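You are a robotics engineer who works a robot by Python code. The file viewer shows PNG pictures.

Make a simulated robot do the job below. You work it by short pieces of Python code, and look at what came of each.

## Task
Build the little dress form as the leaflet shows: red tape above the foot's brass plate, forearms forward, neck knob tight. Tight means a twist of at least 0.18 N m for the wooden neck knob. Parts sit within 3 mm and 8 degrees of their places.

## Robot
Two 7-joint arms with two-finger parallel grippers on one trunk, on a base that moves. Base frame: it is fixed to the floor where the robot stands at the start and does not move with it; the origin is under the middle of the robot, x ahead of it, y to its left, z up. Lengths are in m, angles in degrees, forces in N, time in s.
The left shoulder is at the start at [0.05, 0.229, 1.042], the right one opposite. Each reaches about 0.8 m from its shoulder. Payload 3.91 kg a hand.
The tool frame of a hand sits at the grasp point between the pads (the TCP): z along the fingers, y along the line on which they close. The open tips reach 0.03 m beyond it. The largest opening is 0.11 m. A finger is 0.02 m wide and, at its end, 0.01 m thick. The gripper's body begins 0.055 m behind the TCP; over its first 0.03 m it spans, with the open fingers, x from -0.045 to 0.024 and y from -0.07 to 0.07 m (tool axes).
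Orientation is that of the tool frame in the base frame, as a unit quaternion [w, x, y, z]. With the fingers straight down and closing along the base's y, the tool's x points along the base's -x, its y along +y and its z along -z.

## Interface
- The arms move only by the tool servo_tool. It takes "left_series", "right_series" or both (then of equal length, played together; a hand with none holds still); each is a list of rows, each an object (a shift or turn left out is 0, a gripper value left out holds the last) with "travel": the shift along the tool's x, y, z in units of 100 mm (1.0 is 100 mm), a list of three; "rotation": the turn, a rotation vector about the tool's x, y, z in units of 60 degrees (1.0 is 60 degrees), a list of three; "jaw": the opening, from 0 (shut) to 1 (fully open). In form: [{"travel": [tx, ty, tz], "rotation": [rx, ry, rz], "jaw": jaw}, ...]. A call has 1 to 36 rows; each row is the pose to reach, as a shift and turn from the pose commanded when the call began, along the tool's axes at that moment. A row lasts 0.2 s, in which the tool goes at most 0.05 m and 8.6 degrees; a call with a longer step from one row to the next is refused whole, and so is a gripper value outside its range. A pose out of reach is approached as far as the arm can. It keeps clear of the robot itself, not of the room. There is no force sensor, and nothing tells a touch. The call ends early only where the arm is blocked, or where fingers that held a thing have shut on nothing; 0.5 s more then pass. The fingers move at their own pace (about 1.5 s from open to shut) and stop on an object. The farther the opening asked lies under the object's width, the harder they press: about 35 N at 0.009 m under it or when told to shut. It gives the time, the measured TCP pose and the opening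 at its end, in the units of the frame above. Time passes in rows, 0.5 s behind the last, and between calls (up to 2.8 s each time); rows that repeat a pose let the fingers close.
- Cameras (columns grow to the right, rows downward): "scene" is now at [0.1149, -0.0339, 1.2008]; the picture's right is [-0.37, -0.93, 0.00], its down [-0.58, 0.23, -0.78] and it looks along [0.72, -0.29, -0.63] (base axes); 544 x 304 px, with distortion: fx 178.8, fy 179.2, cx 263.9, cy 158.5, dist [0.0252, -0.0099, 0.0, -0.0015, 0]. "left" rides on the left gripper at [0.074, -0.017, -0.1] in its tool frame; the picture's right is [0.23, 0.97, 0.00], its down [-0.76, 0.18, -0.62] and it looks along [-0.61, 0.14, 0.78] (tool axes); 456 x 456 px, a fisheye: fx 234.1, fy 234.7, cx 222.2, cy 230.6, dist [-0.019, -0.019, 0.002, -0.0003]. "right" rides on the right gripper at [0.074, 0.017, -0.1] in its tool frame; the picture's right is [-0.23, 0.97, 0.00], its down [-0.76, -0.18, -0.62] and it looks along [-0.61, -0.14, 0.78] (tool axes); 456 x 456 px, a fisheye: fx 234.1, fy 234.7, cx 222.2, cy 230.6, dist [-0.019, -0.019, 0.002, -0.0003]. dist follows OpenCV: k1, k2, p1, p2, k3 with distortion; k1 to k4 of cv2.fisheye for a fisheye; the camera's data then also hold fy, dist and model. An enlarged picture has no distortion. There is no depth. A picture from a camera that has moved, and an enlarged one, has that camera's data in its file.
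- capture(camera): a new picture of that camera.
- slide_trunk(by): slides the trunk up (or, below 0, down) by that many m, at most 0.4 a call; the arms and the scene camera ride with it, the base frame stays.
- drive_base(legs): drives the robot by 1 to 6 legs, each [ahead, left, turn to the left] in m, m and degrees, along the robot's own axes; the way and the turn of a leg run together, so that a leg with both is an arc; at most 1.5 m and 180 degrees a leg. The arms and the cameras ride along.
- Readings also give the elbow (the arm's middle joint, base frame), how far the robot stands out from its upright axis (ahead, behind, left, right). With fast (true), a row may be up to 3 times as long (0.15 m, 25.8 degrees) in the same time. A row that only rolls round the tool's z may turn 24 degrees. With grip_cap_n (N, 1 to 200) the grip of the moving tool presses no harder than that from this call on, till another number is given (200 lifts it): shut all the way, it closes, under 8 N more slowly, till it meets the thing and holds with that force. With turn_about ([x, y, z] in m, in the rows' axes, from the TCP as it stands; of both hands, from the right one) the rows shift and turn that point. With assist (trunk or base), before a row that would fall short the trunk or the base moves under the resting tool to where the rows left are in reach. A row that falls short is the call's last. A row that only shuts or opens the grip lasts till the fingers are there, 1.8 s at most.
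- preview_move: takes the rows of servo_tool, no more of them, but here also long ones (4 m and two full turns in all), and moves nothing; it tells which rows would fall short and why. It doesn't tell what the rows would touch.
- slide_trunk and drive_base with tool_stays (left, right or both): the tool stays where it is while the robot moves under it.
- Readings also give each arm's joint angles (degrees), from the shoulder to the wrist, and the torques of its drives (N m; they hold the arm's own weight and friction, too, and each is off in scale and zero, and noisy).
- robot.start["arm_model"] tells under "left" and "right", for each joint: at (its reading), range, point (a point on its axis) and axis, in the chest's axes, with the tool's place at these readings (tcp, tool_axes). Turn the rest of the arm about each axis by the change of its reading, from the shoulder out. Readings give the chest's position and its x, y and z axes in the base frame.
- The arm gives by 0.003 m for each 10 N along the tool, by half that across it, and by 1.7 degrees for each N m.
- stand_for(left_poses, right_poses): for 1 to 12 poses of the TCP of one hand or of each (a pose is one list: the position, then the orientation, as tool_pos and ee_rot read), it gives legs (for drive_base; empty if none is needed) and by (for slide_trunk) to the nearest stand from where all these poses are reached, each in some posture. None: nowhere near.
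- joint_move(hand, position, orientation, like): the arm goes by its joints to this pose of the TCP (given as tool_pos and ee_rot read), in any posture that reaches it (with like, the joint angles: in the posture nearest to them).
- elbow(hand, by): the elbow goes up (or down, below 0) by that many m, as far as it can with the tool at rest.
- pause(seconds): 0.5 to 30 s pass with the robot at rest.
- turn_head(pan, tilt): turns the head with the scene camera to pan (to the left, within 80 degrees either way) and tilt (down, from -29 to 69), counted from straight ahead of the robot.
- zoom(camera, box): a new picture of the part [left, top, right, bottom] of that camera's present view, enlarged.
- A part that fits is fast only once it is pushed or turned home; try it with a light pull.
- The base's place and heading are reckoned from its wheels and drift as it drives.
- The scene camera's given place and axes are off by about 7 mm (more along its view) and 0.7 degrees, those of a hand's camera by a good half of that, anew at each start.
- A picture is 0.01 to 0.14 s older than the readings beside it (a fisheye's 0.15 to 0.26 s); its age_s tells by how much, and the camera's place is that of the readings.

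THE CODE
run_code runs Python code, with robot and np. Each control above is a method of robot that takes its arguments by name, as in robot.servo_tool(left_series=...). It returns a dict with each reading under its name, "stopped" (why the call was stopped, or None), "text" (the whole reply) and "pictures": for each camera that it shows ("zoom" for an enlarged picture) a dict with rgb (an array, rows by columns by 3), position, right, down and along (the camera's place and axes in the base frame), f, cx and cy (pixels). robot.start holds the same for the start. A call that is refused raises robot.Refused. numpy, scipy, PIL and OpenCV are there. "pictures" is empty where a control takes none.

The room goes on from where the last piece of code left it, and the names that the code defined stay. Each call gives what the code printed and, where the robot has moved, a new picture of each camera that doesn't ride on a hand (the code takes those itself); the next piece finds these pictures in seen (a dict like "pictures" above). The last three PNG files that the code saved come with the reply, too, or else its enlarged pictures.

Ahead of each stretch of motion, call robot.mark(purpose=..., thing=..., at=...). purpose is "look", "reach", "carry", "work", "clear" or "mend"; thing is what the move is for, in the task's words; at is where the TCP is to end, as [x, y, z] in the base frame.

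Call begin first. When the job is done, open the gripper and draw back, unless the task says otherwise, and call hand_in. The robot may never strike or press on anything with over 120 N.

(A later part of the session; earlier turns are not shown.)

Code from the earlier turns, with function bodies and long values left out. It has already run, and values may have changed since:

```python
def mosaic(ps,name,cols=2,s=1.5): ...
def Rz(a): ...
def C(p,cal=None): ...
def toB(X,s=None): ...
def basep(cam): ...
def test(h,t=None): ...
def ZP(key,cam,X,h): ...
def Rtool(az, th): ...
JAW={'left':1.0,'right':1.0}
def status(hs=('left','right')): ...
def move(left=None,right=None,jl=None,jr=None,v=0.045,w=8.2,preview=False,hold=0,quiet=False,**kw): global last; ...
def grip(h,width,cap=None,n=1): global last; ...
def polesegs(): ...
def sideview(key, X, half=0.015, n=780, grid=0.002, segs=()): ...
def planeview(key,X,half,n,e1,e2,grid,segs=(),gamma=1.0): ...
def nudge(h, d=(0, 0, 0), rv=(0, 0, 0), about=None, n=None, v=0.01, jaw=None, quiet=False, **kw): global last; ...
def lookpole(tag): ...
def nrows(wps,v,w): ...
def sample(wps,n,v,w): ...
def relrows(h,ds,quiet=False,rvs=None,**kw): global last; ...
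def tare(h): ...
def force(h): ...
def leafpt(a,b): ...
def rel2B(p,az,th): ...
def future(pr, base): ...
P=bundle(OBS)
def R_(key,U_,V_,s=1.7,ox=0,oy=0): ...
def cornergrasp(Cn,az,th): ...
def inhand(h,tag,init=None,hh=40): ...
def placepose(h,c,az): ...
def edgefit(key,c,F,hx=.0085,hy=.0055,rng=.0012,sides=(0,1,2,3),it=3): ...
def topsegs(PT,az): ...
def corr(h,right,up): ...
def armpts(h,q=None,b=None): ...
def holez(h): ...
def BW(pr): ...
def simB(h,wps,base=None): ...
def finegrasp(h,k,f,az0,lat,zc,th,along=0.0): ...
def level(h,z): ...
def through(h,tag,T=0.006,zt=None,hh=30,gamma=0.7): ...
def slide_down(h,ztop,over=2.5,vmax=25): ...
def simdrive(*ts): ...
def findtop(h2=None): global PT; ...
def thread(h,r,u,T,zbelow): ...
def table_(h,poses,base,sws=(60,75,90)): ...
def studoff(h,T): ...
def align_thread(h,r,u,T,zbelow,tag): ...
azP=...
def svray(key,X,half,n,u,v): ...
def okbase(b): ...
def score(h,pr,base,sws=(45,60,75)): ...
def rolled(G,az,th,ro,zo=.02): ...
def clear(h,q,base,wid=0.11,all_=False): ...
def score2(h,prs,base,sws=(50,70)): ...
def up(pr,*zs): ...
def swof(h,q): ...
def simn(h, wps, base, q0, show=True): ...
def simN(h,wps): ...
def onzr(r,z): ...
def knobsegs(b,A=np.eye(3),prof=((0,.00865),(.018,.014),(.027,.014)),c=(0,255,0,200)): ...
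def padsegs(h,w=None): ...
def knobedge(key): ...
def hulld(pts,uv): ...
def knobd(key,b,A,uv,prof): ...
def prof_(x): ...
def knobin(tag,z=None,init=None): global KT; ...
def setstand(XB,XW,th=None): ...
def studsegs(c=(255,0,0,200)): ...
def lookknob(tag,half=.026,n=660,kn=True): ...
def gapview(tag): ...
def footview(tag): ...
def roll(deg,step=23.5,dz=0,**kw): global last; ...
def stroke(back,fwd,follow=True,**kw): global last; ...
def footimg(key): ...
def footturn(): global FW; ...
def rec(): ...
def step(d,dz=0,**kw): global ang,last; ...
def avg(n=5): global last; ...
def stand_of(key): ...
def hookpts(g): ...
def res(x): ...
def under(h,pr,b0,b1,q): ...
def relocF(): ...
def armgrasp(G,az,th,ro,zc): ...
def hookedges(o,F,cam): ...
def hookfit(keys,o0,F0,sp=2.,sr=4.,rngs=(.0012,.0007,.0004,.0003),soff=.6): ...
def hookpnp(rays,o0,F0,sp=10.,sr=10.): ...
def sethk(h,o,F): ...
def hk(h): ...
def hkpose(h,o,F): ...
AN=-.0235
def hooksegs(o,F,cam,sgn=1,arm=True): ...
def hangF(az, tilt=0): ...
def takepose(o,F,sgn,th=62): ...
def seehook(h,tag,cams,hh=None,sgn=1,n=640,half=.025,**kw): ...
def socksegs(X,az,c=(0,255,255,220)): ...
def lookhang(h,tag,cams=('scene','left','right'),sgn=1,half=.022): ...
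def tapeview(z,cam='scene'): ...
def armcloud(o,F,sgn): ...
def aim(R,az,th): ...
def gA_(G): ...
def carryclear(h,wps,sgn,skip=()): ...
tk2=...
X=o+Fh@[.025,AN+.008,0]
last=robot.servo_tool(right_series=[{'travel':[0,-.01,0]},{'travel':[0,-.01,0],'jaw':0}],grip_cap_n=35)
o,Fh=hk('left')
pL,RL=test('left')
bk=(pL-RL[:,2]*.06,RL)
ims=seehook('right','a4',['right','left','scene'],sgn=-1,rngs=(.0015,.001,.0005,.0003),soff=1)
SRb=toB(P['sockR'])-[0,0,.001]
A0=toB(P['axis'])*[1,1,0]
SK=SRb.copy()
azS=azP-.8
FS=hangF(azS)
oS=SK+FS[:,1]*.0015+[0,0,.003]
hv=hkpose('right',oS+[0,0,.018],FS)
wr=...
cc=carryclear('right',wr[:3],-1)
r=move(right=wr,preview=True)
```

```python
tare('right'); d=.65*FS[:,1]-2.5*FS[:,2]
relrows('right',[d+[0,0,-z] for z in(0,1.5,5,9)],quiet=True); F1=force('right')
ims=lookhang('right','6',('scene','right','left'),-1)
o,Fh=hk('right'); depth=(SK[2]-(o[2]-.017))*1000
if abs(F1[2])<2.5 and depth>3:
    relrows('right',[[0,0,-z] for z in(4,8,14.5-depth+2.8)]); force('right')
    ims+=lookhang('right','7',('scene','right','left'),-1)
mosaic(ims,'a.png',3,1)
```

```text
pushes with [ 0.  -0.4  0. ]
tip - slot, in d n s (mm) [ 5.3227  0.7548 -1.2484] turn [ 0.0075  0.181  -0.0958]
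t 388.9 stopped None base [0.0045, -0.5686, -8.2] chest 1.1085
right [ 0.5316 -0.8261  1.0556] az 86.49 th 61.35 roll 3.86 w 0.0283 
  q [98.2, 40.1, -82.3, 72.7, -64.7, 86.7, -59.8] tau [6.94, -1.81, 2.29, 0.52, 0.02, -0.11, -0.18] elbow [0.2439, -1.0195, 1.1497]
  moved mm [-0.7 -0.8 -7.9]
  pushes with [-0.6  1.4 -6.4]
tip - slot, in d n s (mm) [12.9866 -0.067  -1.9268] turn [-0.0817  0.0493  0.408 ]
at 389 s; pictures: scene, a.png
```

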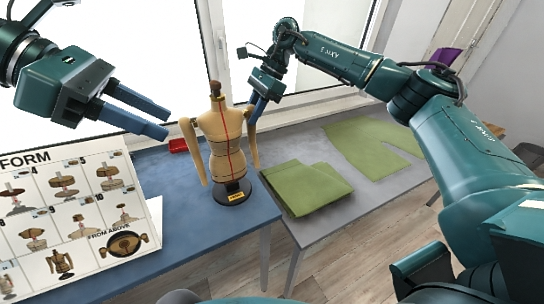

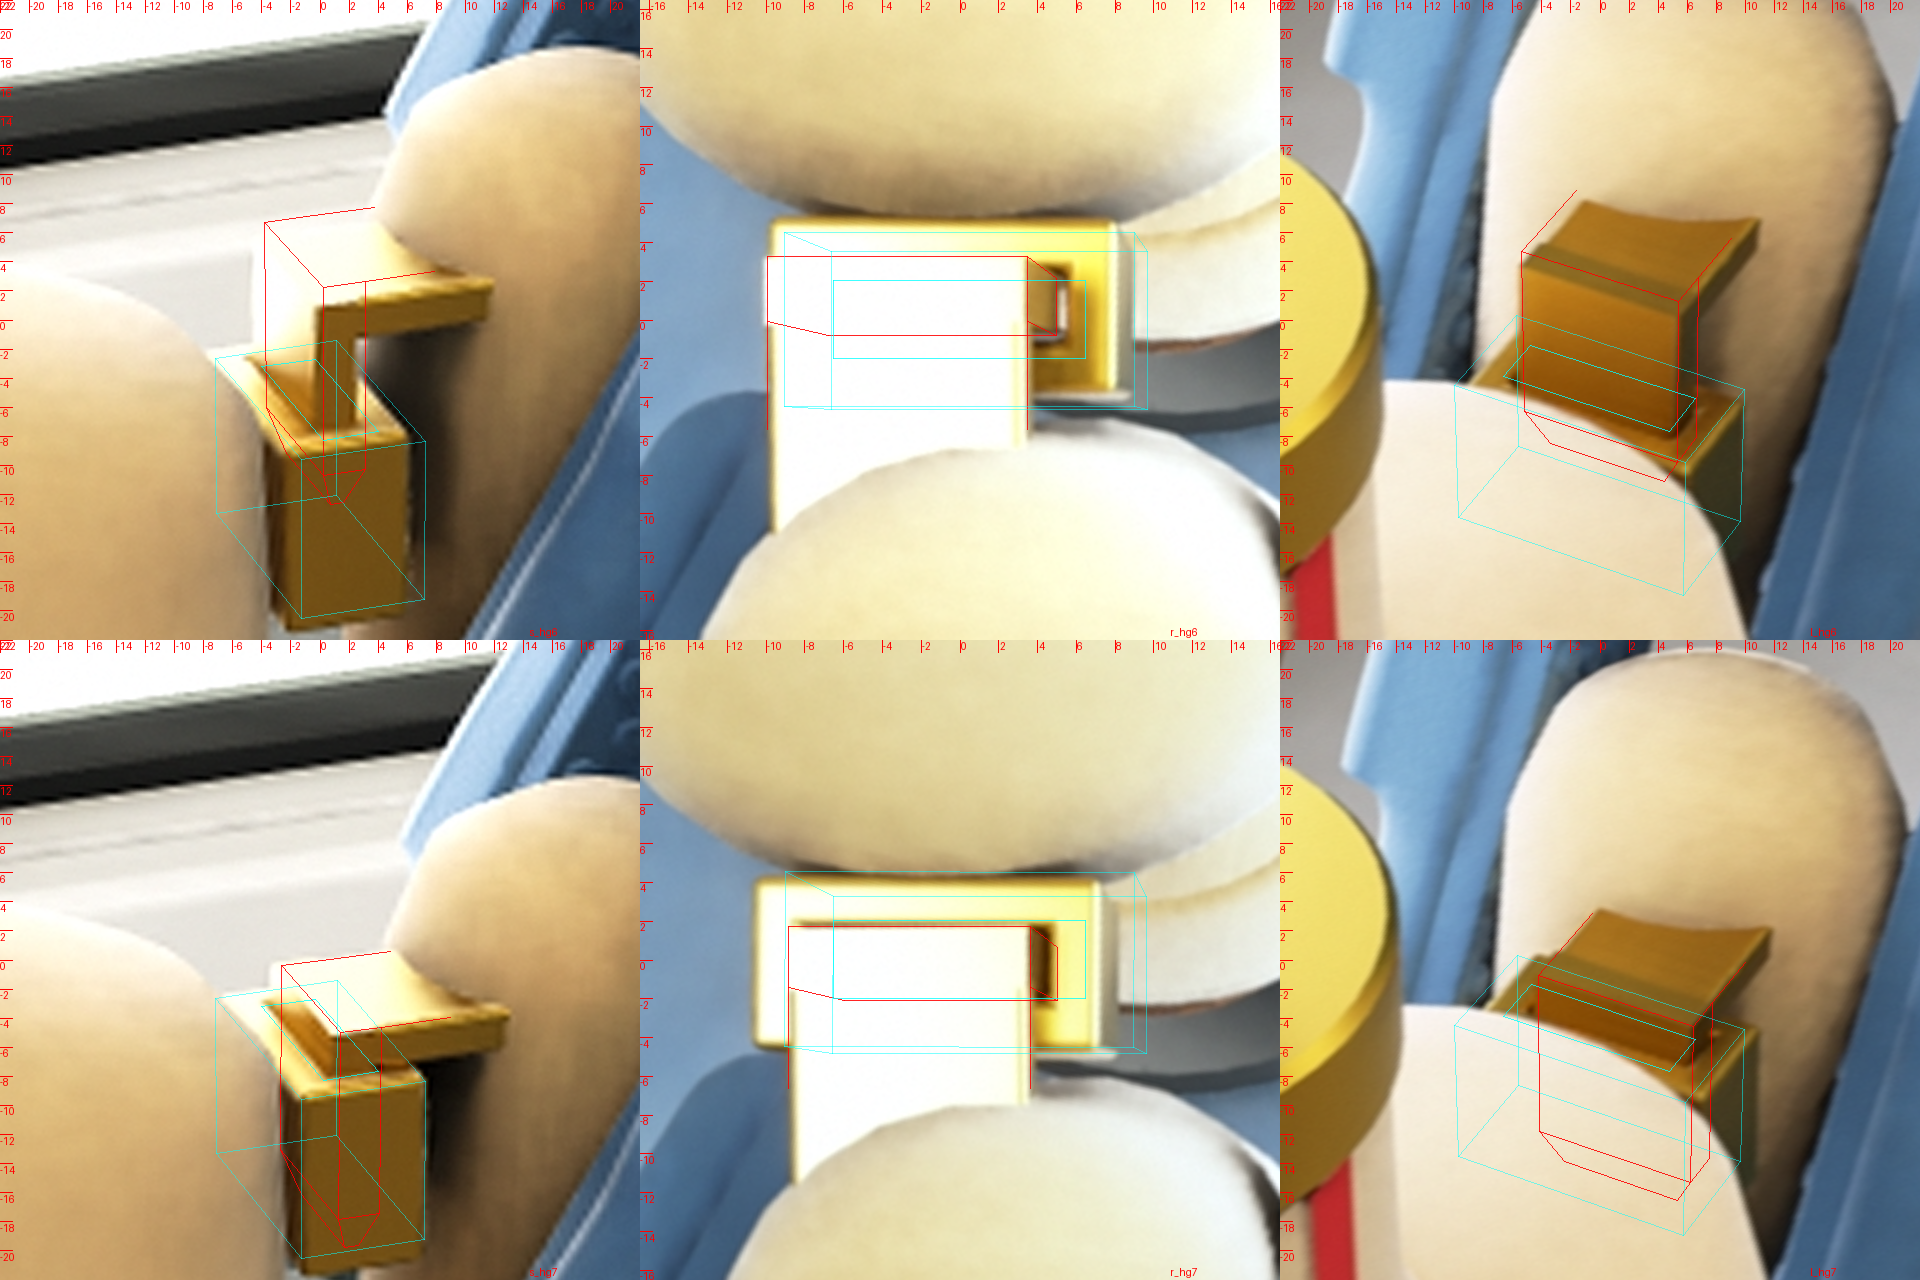

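```python
SLb=toB(P['sockL'])-[0,0,.001]; e1=np.array([1.,0,0]); e2=np.array([0,1.,0]); ims=[]
for cam in('right','left'):
    key=cam[0]+'81_sL'; ZP(key,cam,SLb,26); ims.append(planeview(key,SLb,.016,640,e1,e2,.002,socksegs(SLb,azP)))
ZP('r81_k','right',A0+[0,0,1.116],60); ims.append(planeview('r81_k',A0+[0,0,1.1155],.026,640,e1,e2,.002,knobsegs(A0,prof=((1.1155,.019),))))
ZP('s81_sL','scene',SLb,12); ims+=[sideview('s81_sL',SLb,.022,640,.002,socksegs(SLb,azP)),tapeview(.99),tapeview(.89)]
mosaic(ims,'a.png',3,1)
```

```text
at 389 s; pictures: a.png
```

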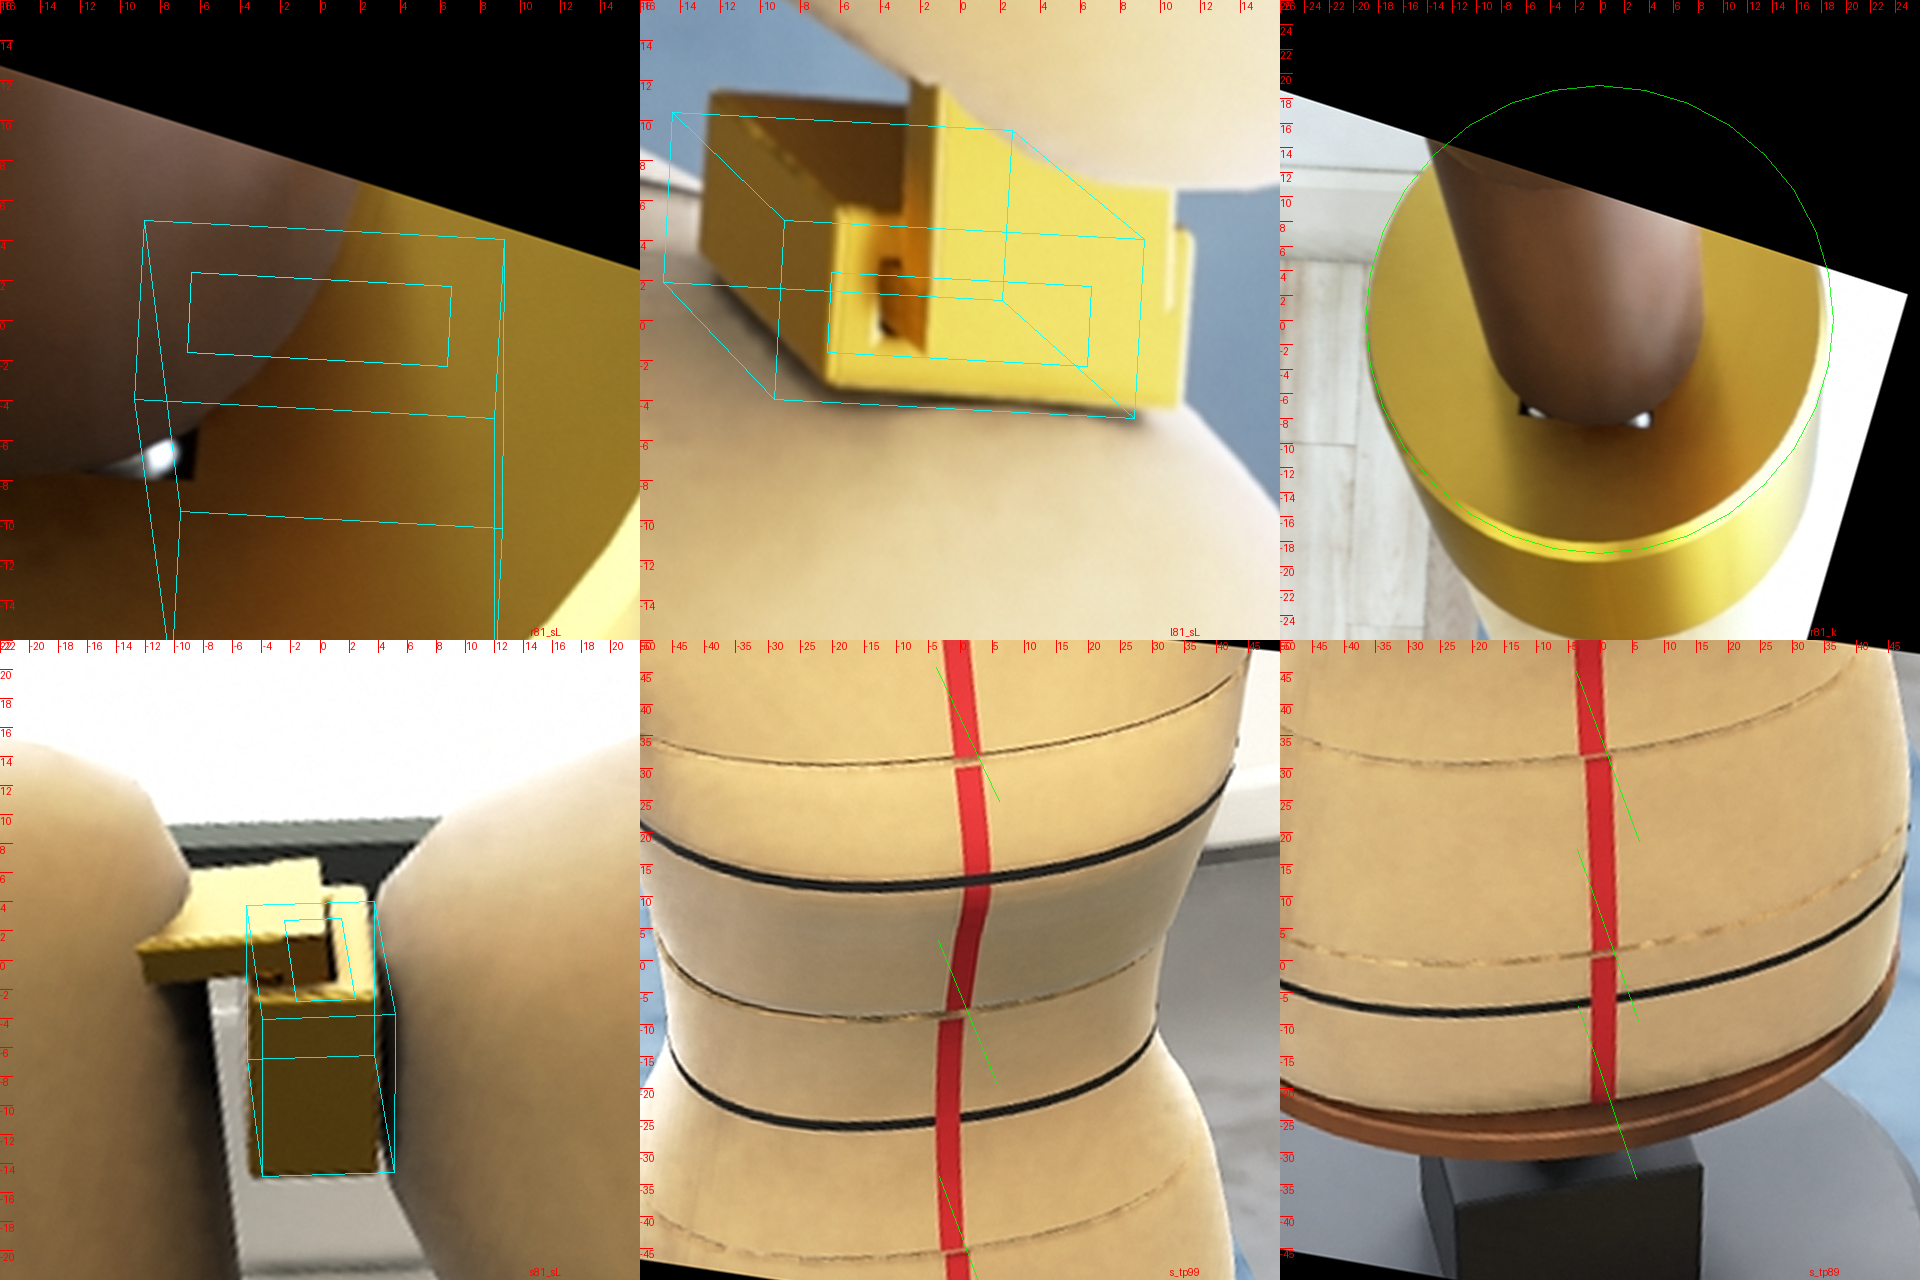

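```python
p,R=test('right'); dv=((Rz(2.2)-np.eye(3))@(p-A0))*1000*[1,1,0]; print(dv)
robot.mark(purpose='work',thing='arm',at=(p+dv/1000).tolist())
relrows('right',[dv*.4+[0,0,3.2],dv+[0,0,3.8]],rvs=[[0,0,2.2*t] for t in(.4,1)]); force('right')
pR,RR=test('right'); pL,RL=test('left')
wr=[(pR+[0,-.025,.04],RR),(pR+[-.03,-.09,.09],Rtool(82,50)),(np.array([.40,-.97,1.14]),Rtool(58,22))]
wl=[(np.array([.37,-.50,1.15]),Rtool(-62,22))]
q,e,m,c=simN('right',wr); q,e2,m2,c2=simN('left',wl); assert min(c[0],c2[0])>.04
robot.mark(purpose='clear',thing='arm',at=wr[-1][0].tolist())
grip('right',.048); ims=lookhang('right','8',('scene','right','left'),-1)
ok=move(left=wl,right=wr,jl=.09,jr=.09)
mosaic(ims,'a.png',3,1)
X=A0+[0,0,.965]; ims=[]
for cam in('left','scene','right'):
    key=cam[0]+'_end'; b=C(basep(cam)); ZP(key,cam,X,.23*b['f']/np.linalg.norm(b['position']-X)); ims.append(sideview(key,X,.21,640,.1))
mosaic(ims,'b.png',3,1)
```

```text
[ 3.5052 -0.0218 -0.    ]
t 389.6 stopped None base [0.0045, -0.5685, -8.2] chest 1.1083
right [ 0.5344 -0.8254  1.0566] az 88.58 th 61.35 roll 3.58 w 0.0283 
  q [98.2, 38.6, -82.1, 70.2, -64.2, 88.2, -62.5] tau [9.15, -1.62, 3.79, -0.1, 0.21, -0.41, -0.14] elbow [0.25, -1.0157, 1.1501]
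  moved mm [2.8 0.6 1. ]
  pushes with [-0.   0.7 -2.1]
right err 0.0000 margin 15 clear 0.072 ('cam', 'top', 0) of 13 end 0.274 ('body', 'top') q [ 90.  86. -71.  97. -32.  67. -57.] sw 77
left err 0.0106 margin 1 clear 0.142 ('body', 'leaf', 0) of 9 end 0.209 ('body', 'leaf') q [ 61.  65. -25. 143. -92.  58.  25.] sw 62
t 390.4 stopped None base [0.0045, -0.5685, -8.2] chest 1.1101
right [ 0.5351 -0.8245  1.0546] az 88.62 th 61.35 roll 3.63 w 0.0486 
  q [98.0, 38.7, -82.1, 70.5, -64.3, 88.0, -62.5] tau [10.38, -0.37, 4.34, -0.38, 0.3, -0.39, -0.07] elbow [0.2461, -1.0139, 1.151]
tip - slot, in d n s (mm) [14.0002  1.5708  0.5114] turn [-2.2119  0.2853  0.4066]
t 392.9 stopped None base [0.0045, -0.5685, -8.2] chest 1.1101
left [ 0.3692 -0.5005  1.1499] az -62.20 th 21.97 roll -0.17 w 0.0898 
  q [59.8, 63.4, -23.7, 143.8, -92.7, 60.3, 25.0] tau [4.45, 4.06, 4.74, -4.1, -0.53, -0.99, 0.03] elbow [0.2615, -0.0969, 1.0498]
right [ 0.4001 -0.9704  1.1405] az 58.14 th 22.38 roll 0.01 w 0.0898 
  q [87.0, 85.6, -67.8, 96.5, -33.1, 67.9, -56.6] tau [5.27, -0.25, 4.58, -0.88, 0.51, -0.57, -0.04] elbow [0.0248, -1.1154, 1.1168]
at 393 s; pictures: scene, a.png, b.png
```

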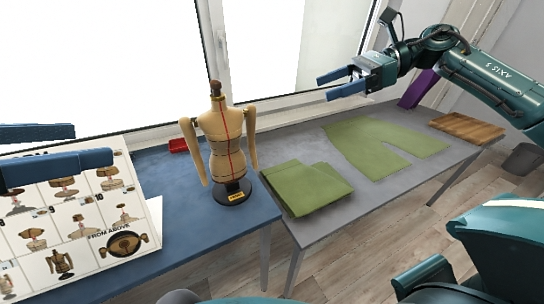

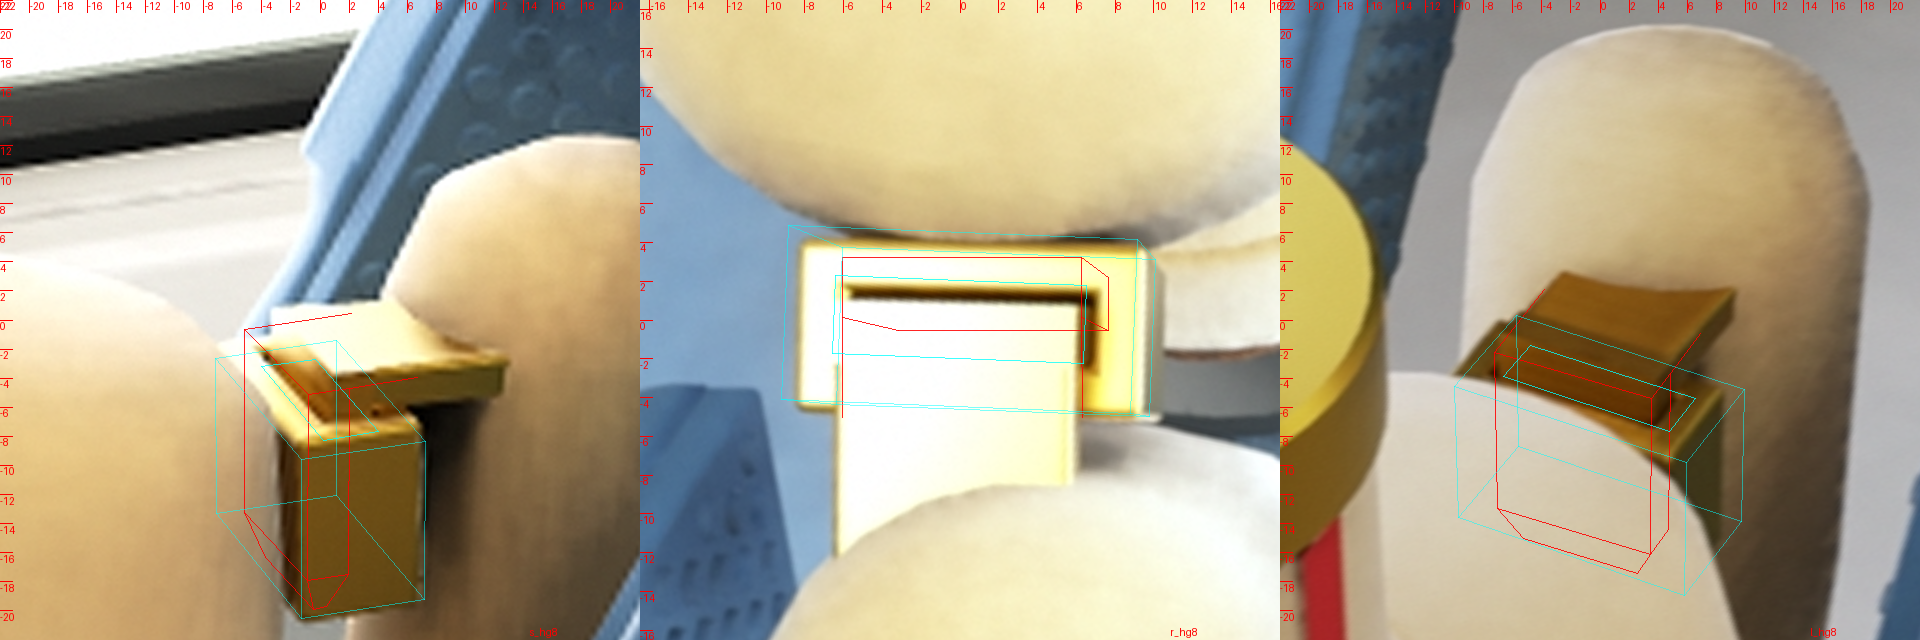

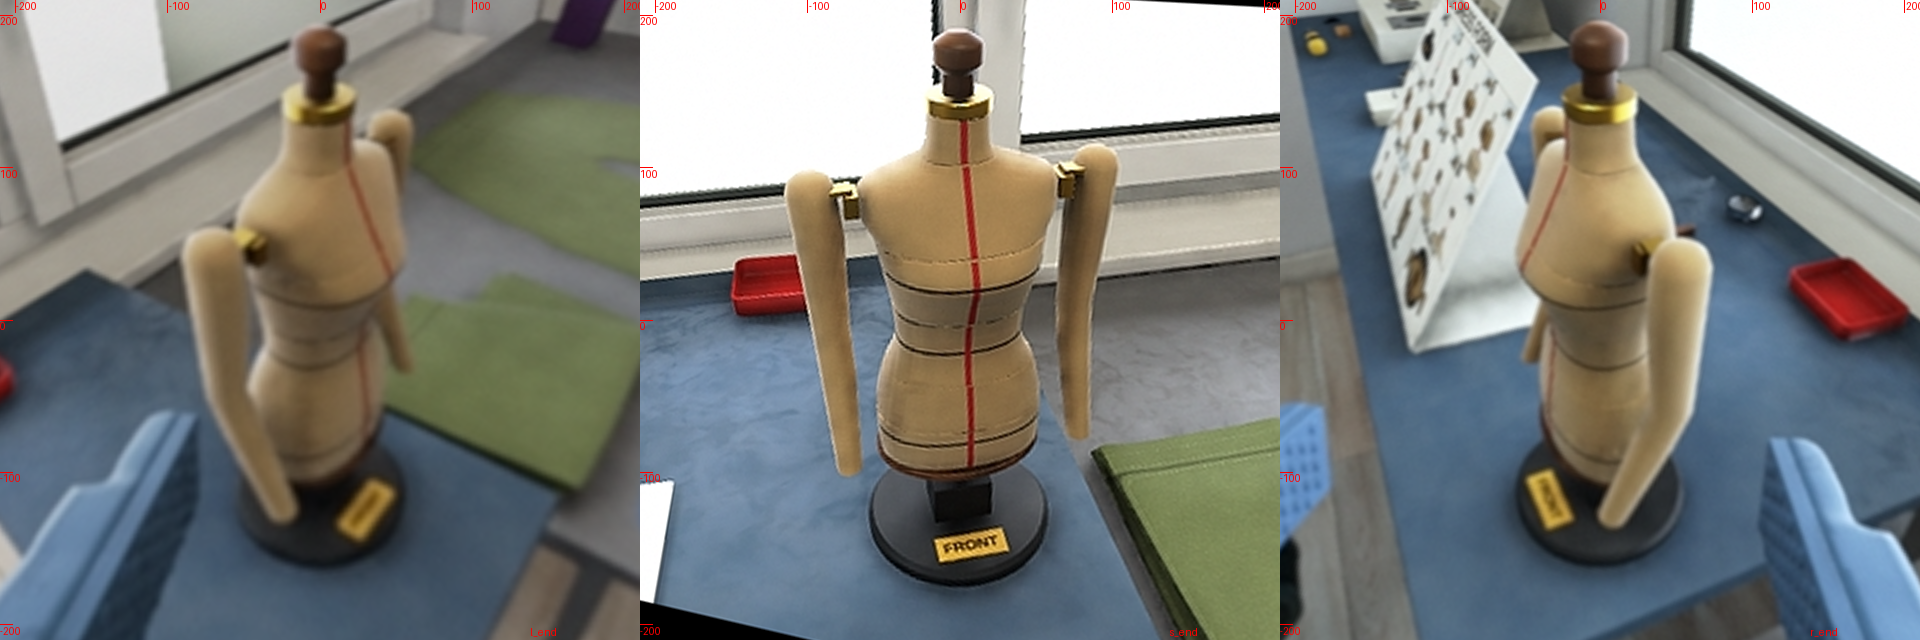

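```python
sg=[]
for S_,az,sgn in((SLb,azP-180,1),(SRb,azP,-1)):
    F_=hangF(az); o_=S_+F_[:,1]*.0015+[0,0,.003]; sg+=hooksegs(o_,F_,C('s_end')['position'],sgn)
X=A0+[0,0,.965]; ZP('s_end2','scene',X,46)
ims=[sideview('s_end2',X,.13,800,.01,sg)]
ZP('s_e3','scene',SLb,12); ZP('s_e4','scene',SRb,12)
mosaic(ims+[footview('end')],'a.png',2,1)
ZP('s_e5','scene',A0+[0,0,1.12],14)
mosaic([sideview('s_e3',SLb,.022,640,.002,socksegs(SLb,azP)),sideview('s_e5',A0+[0,0,1.12],.035,640,.005),sideview('s_e4',SRb,.022,640,.002,socksegs(SRb,azP))],'b.png',3,1)
```

```text
at 393 s; pictures: a.png, b.png
```

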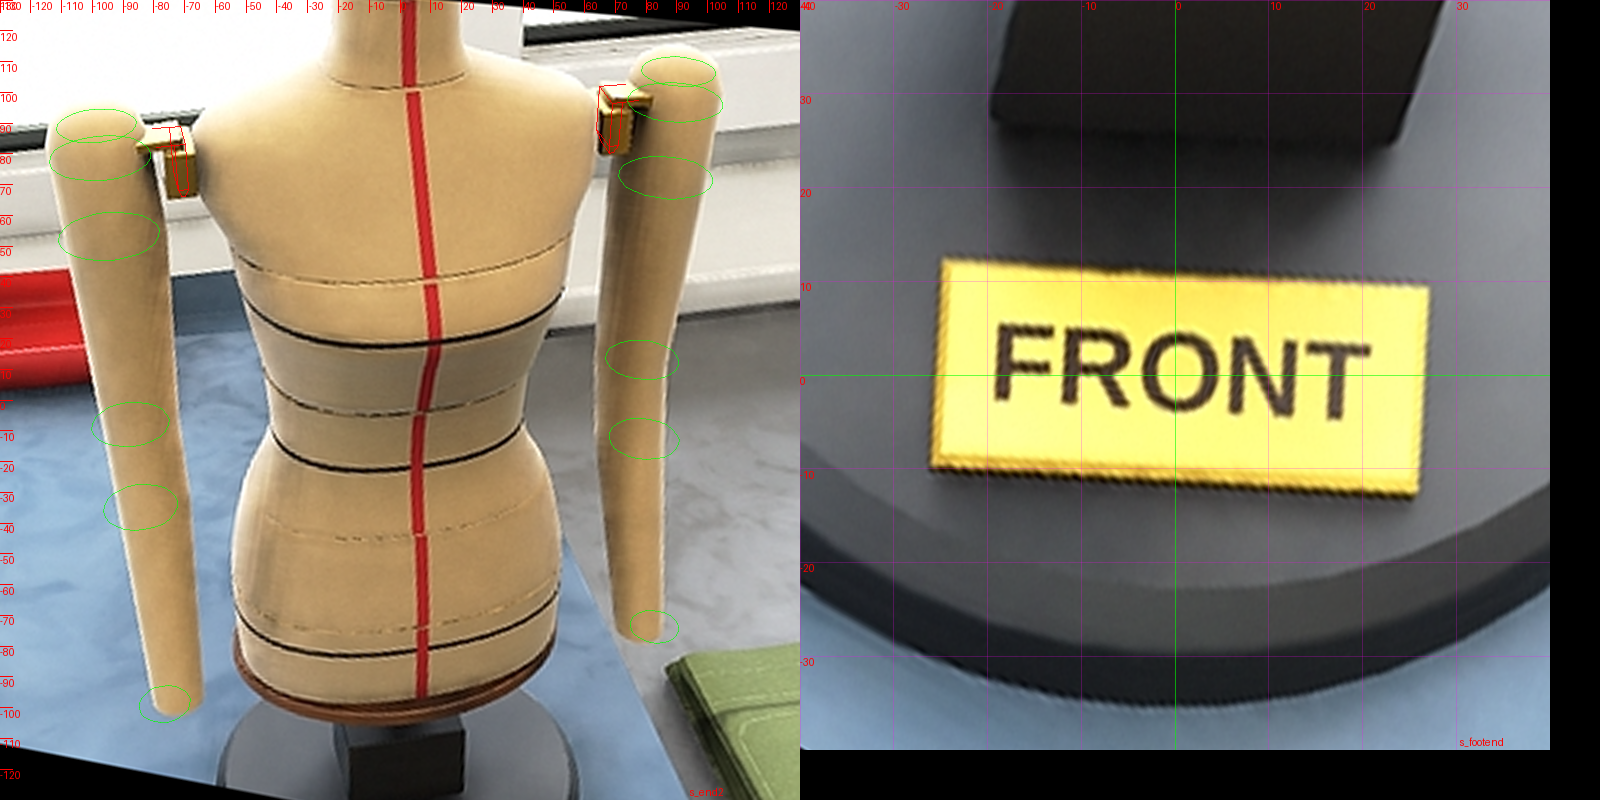

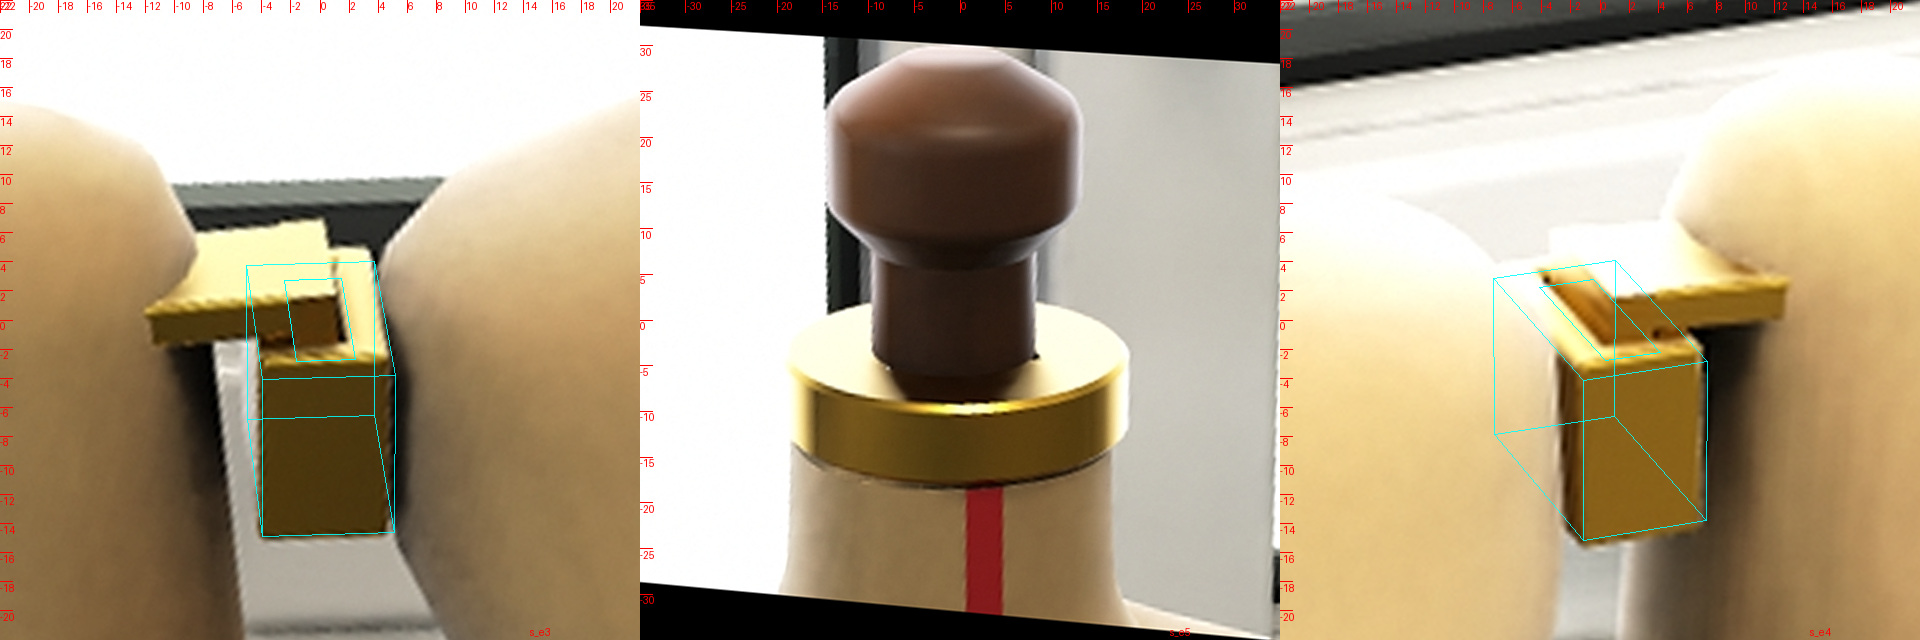

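Request:
hand_in()

```text
Handed in.
```

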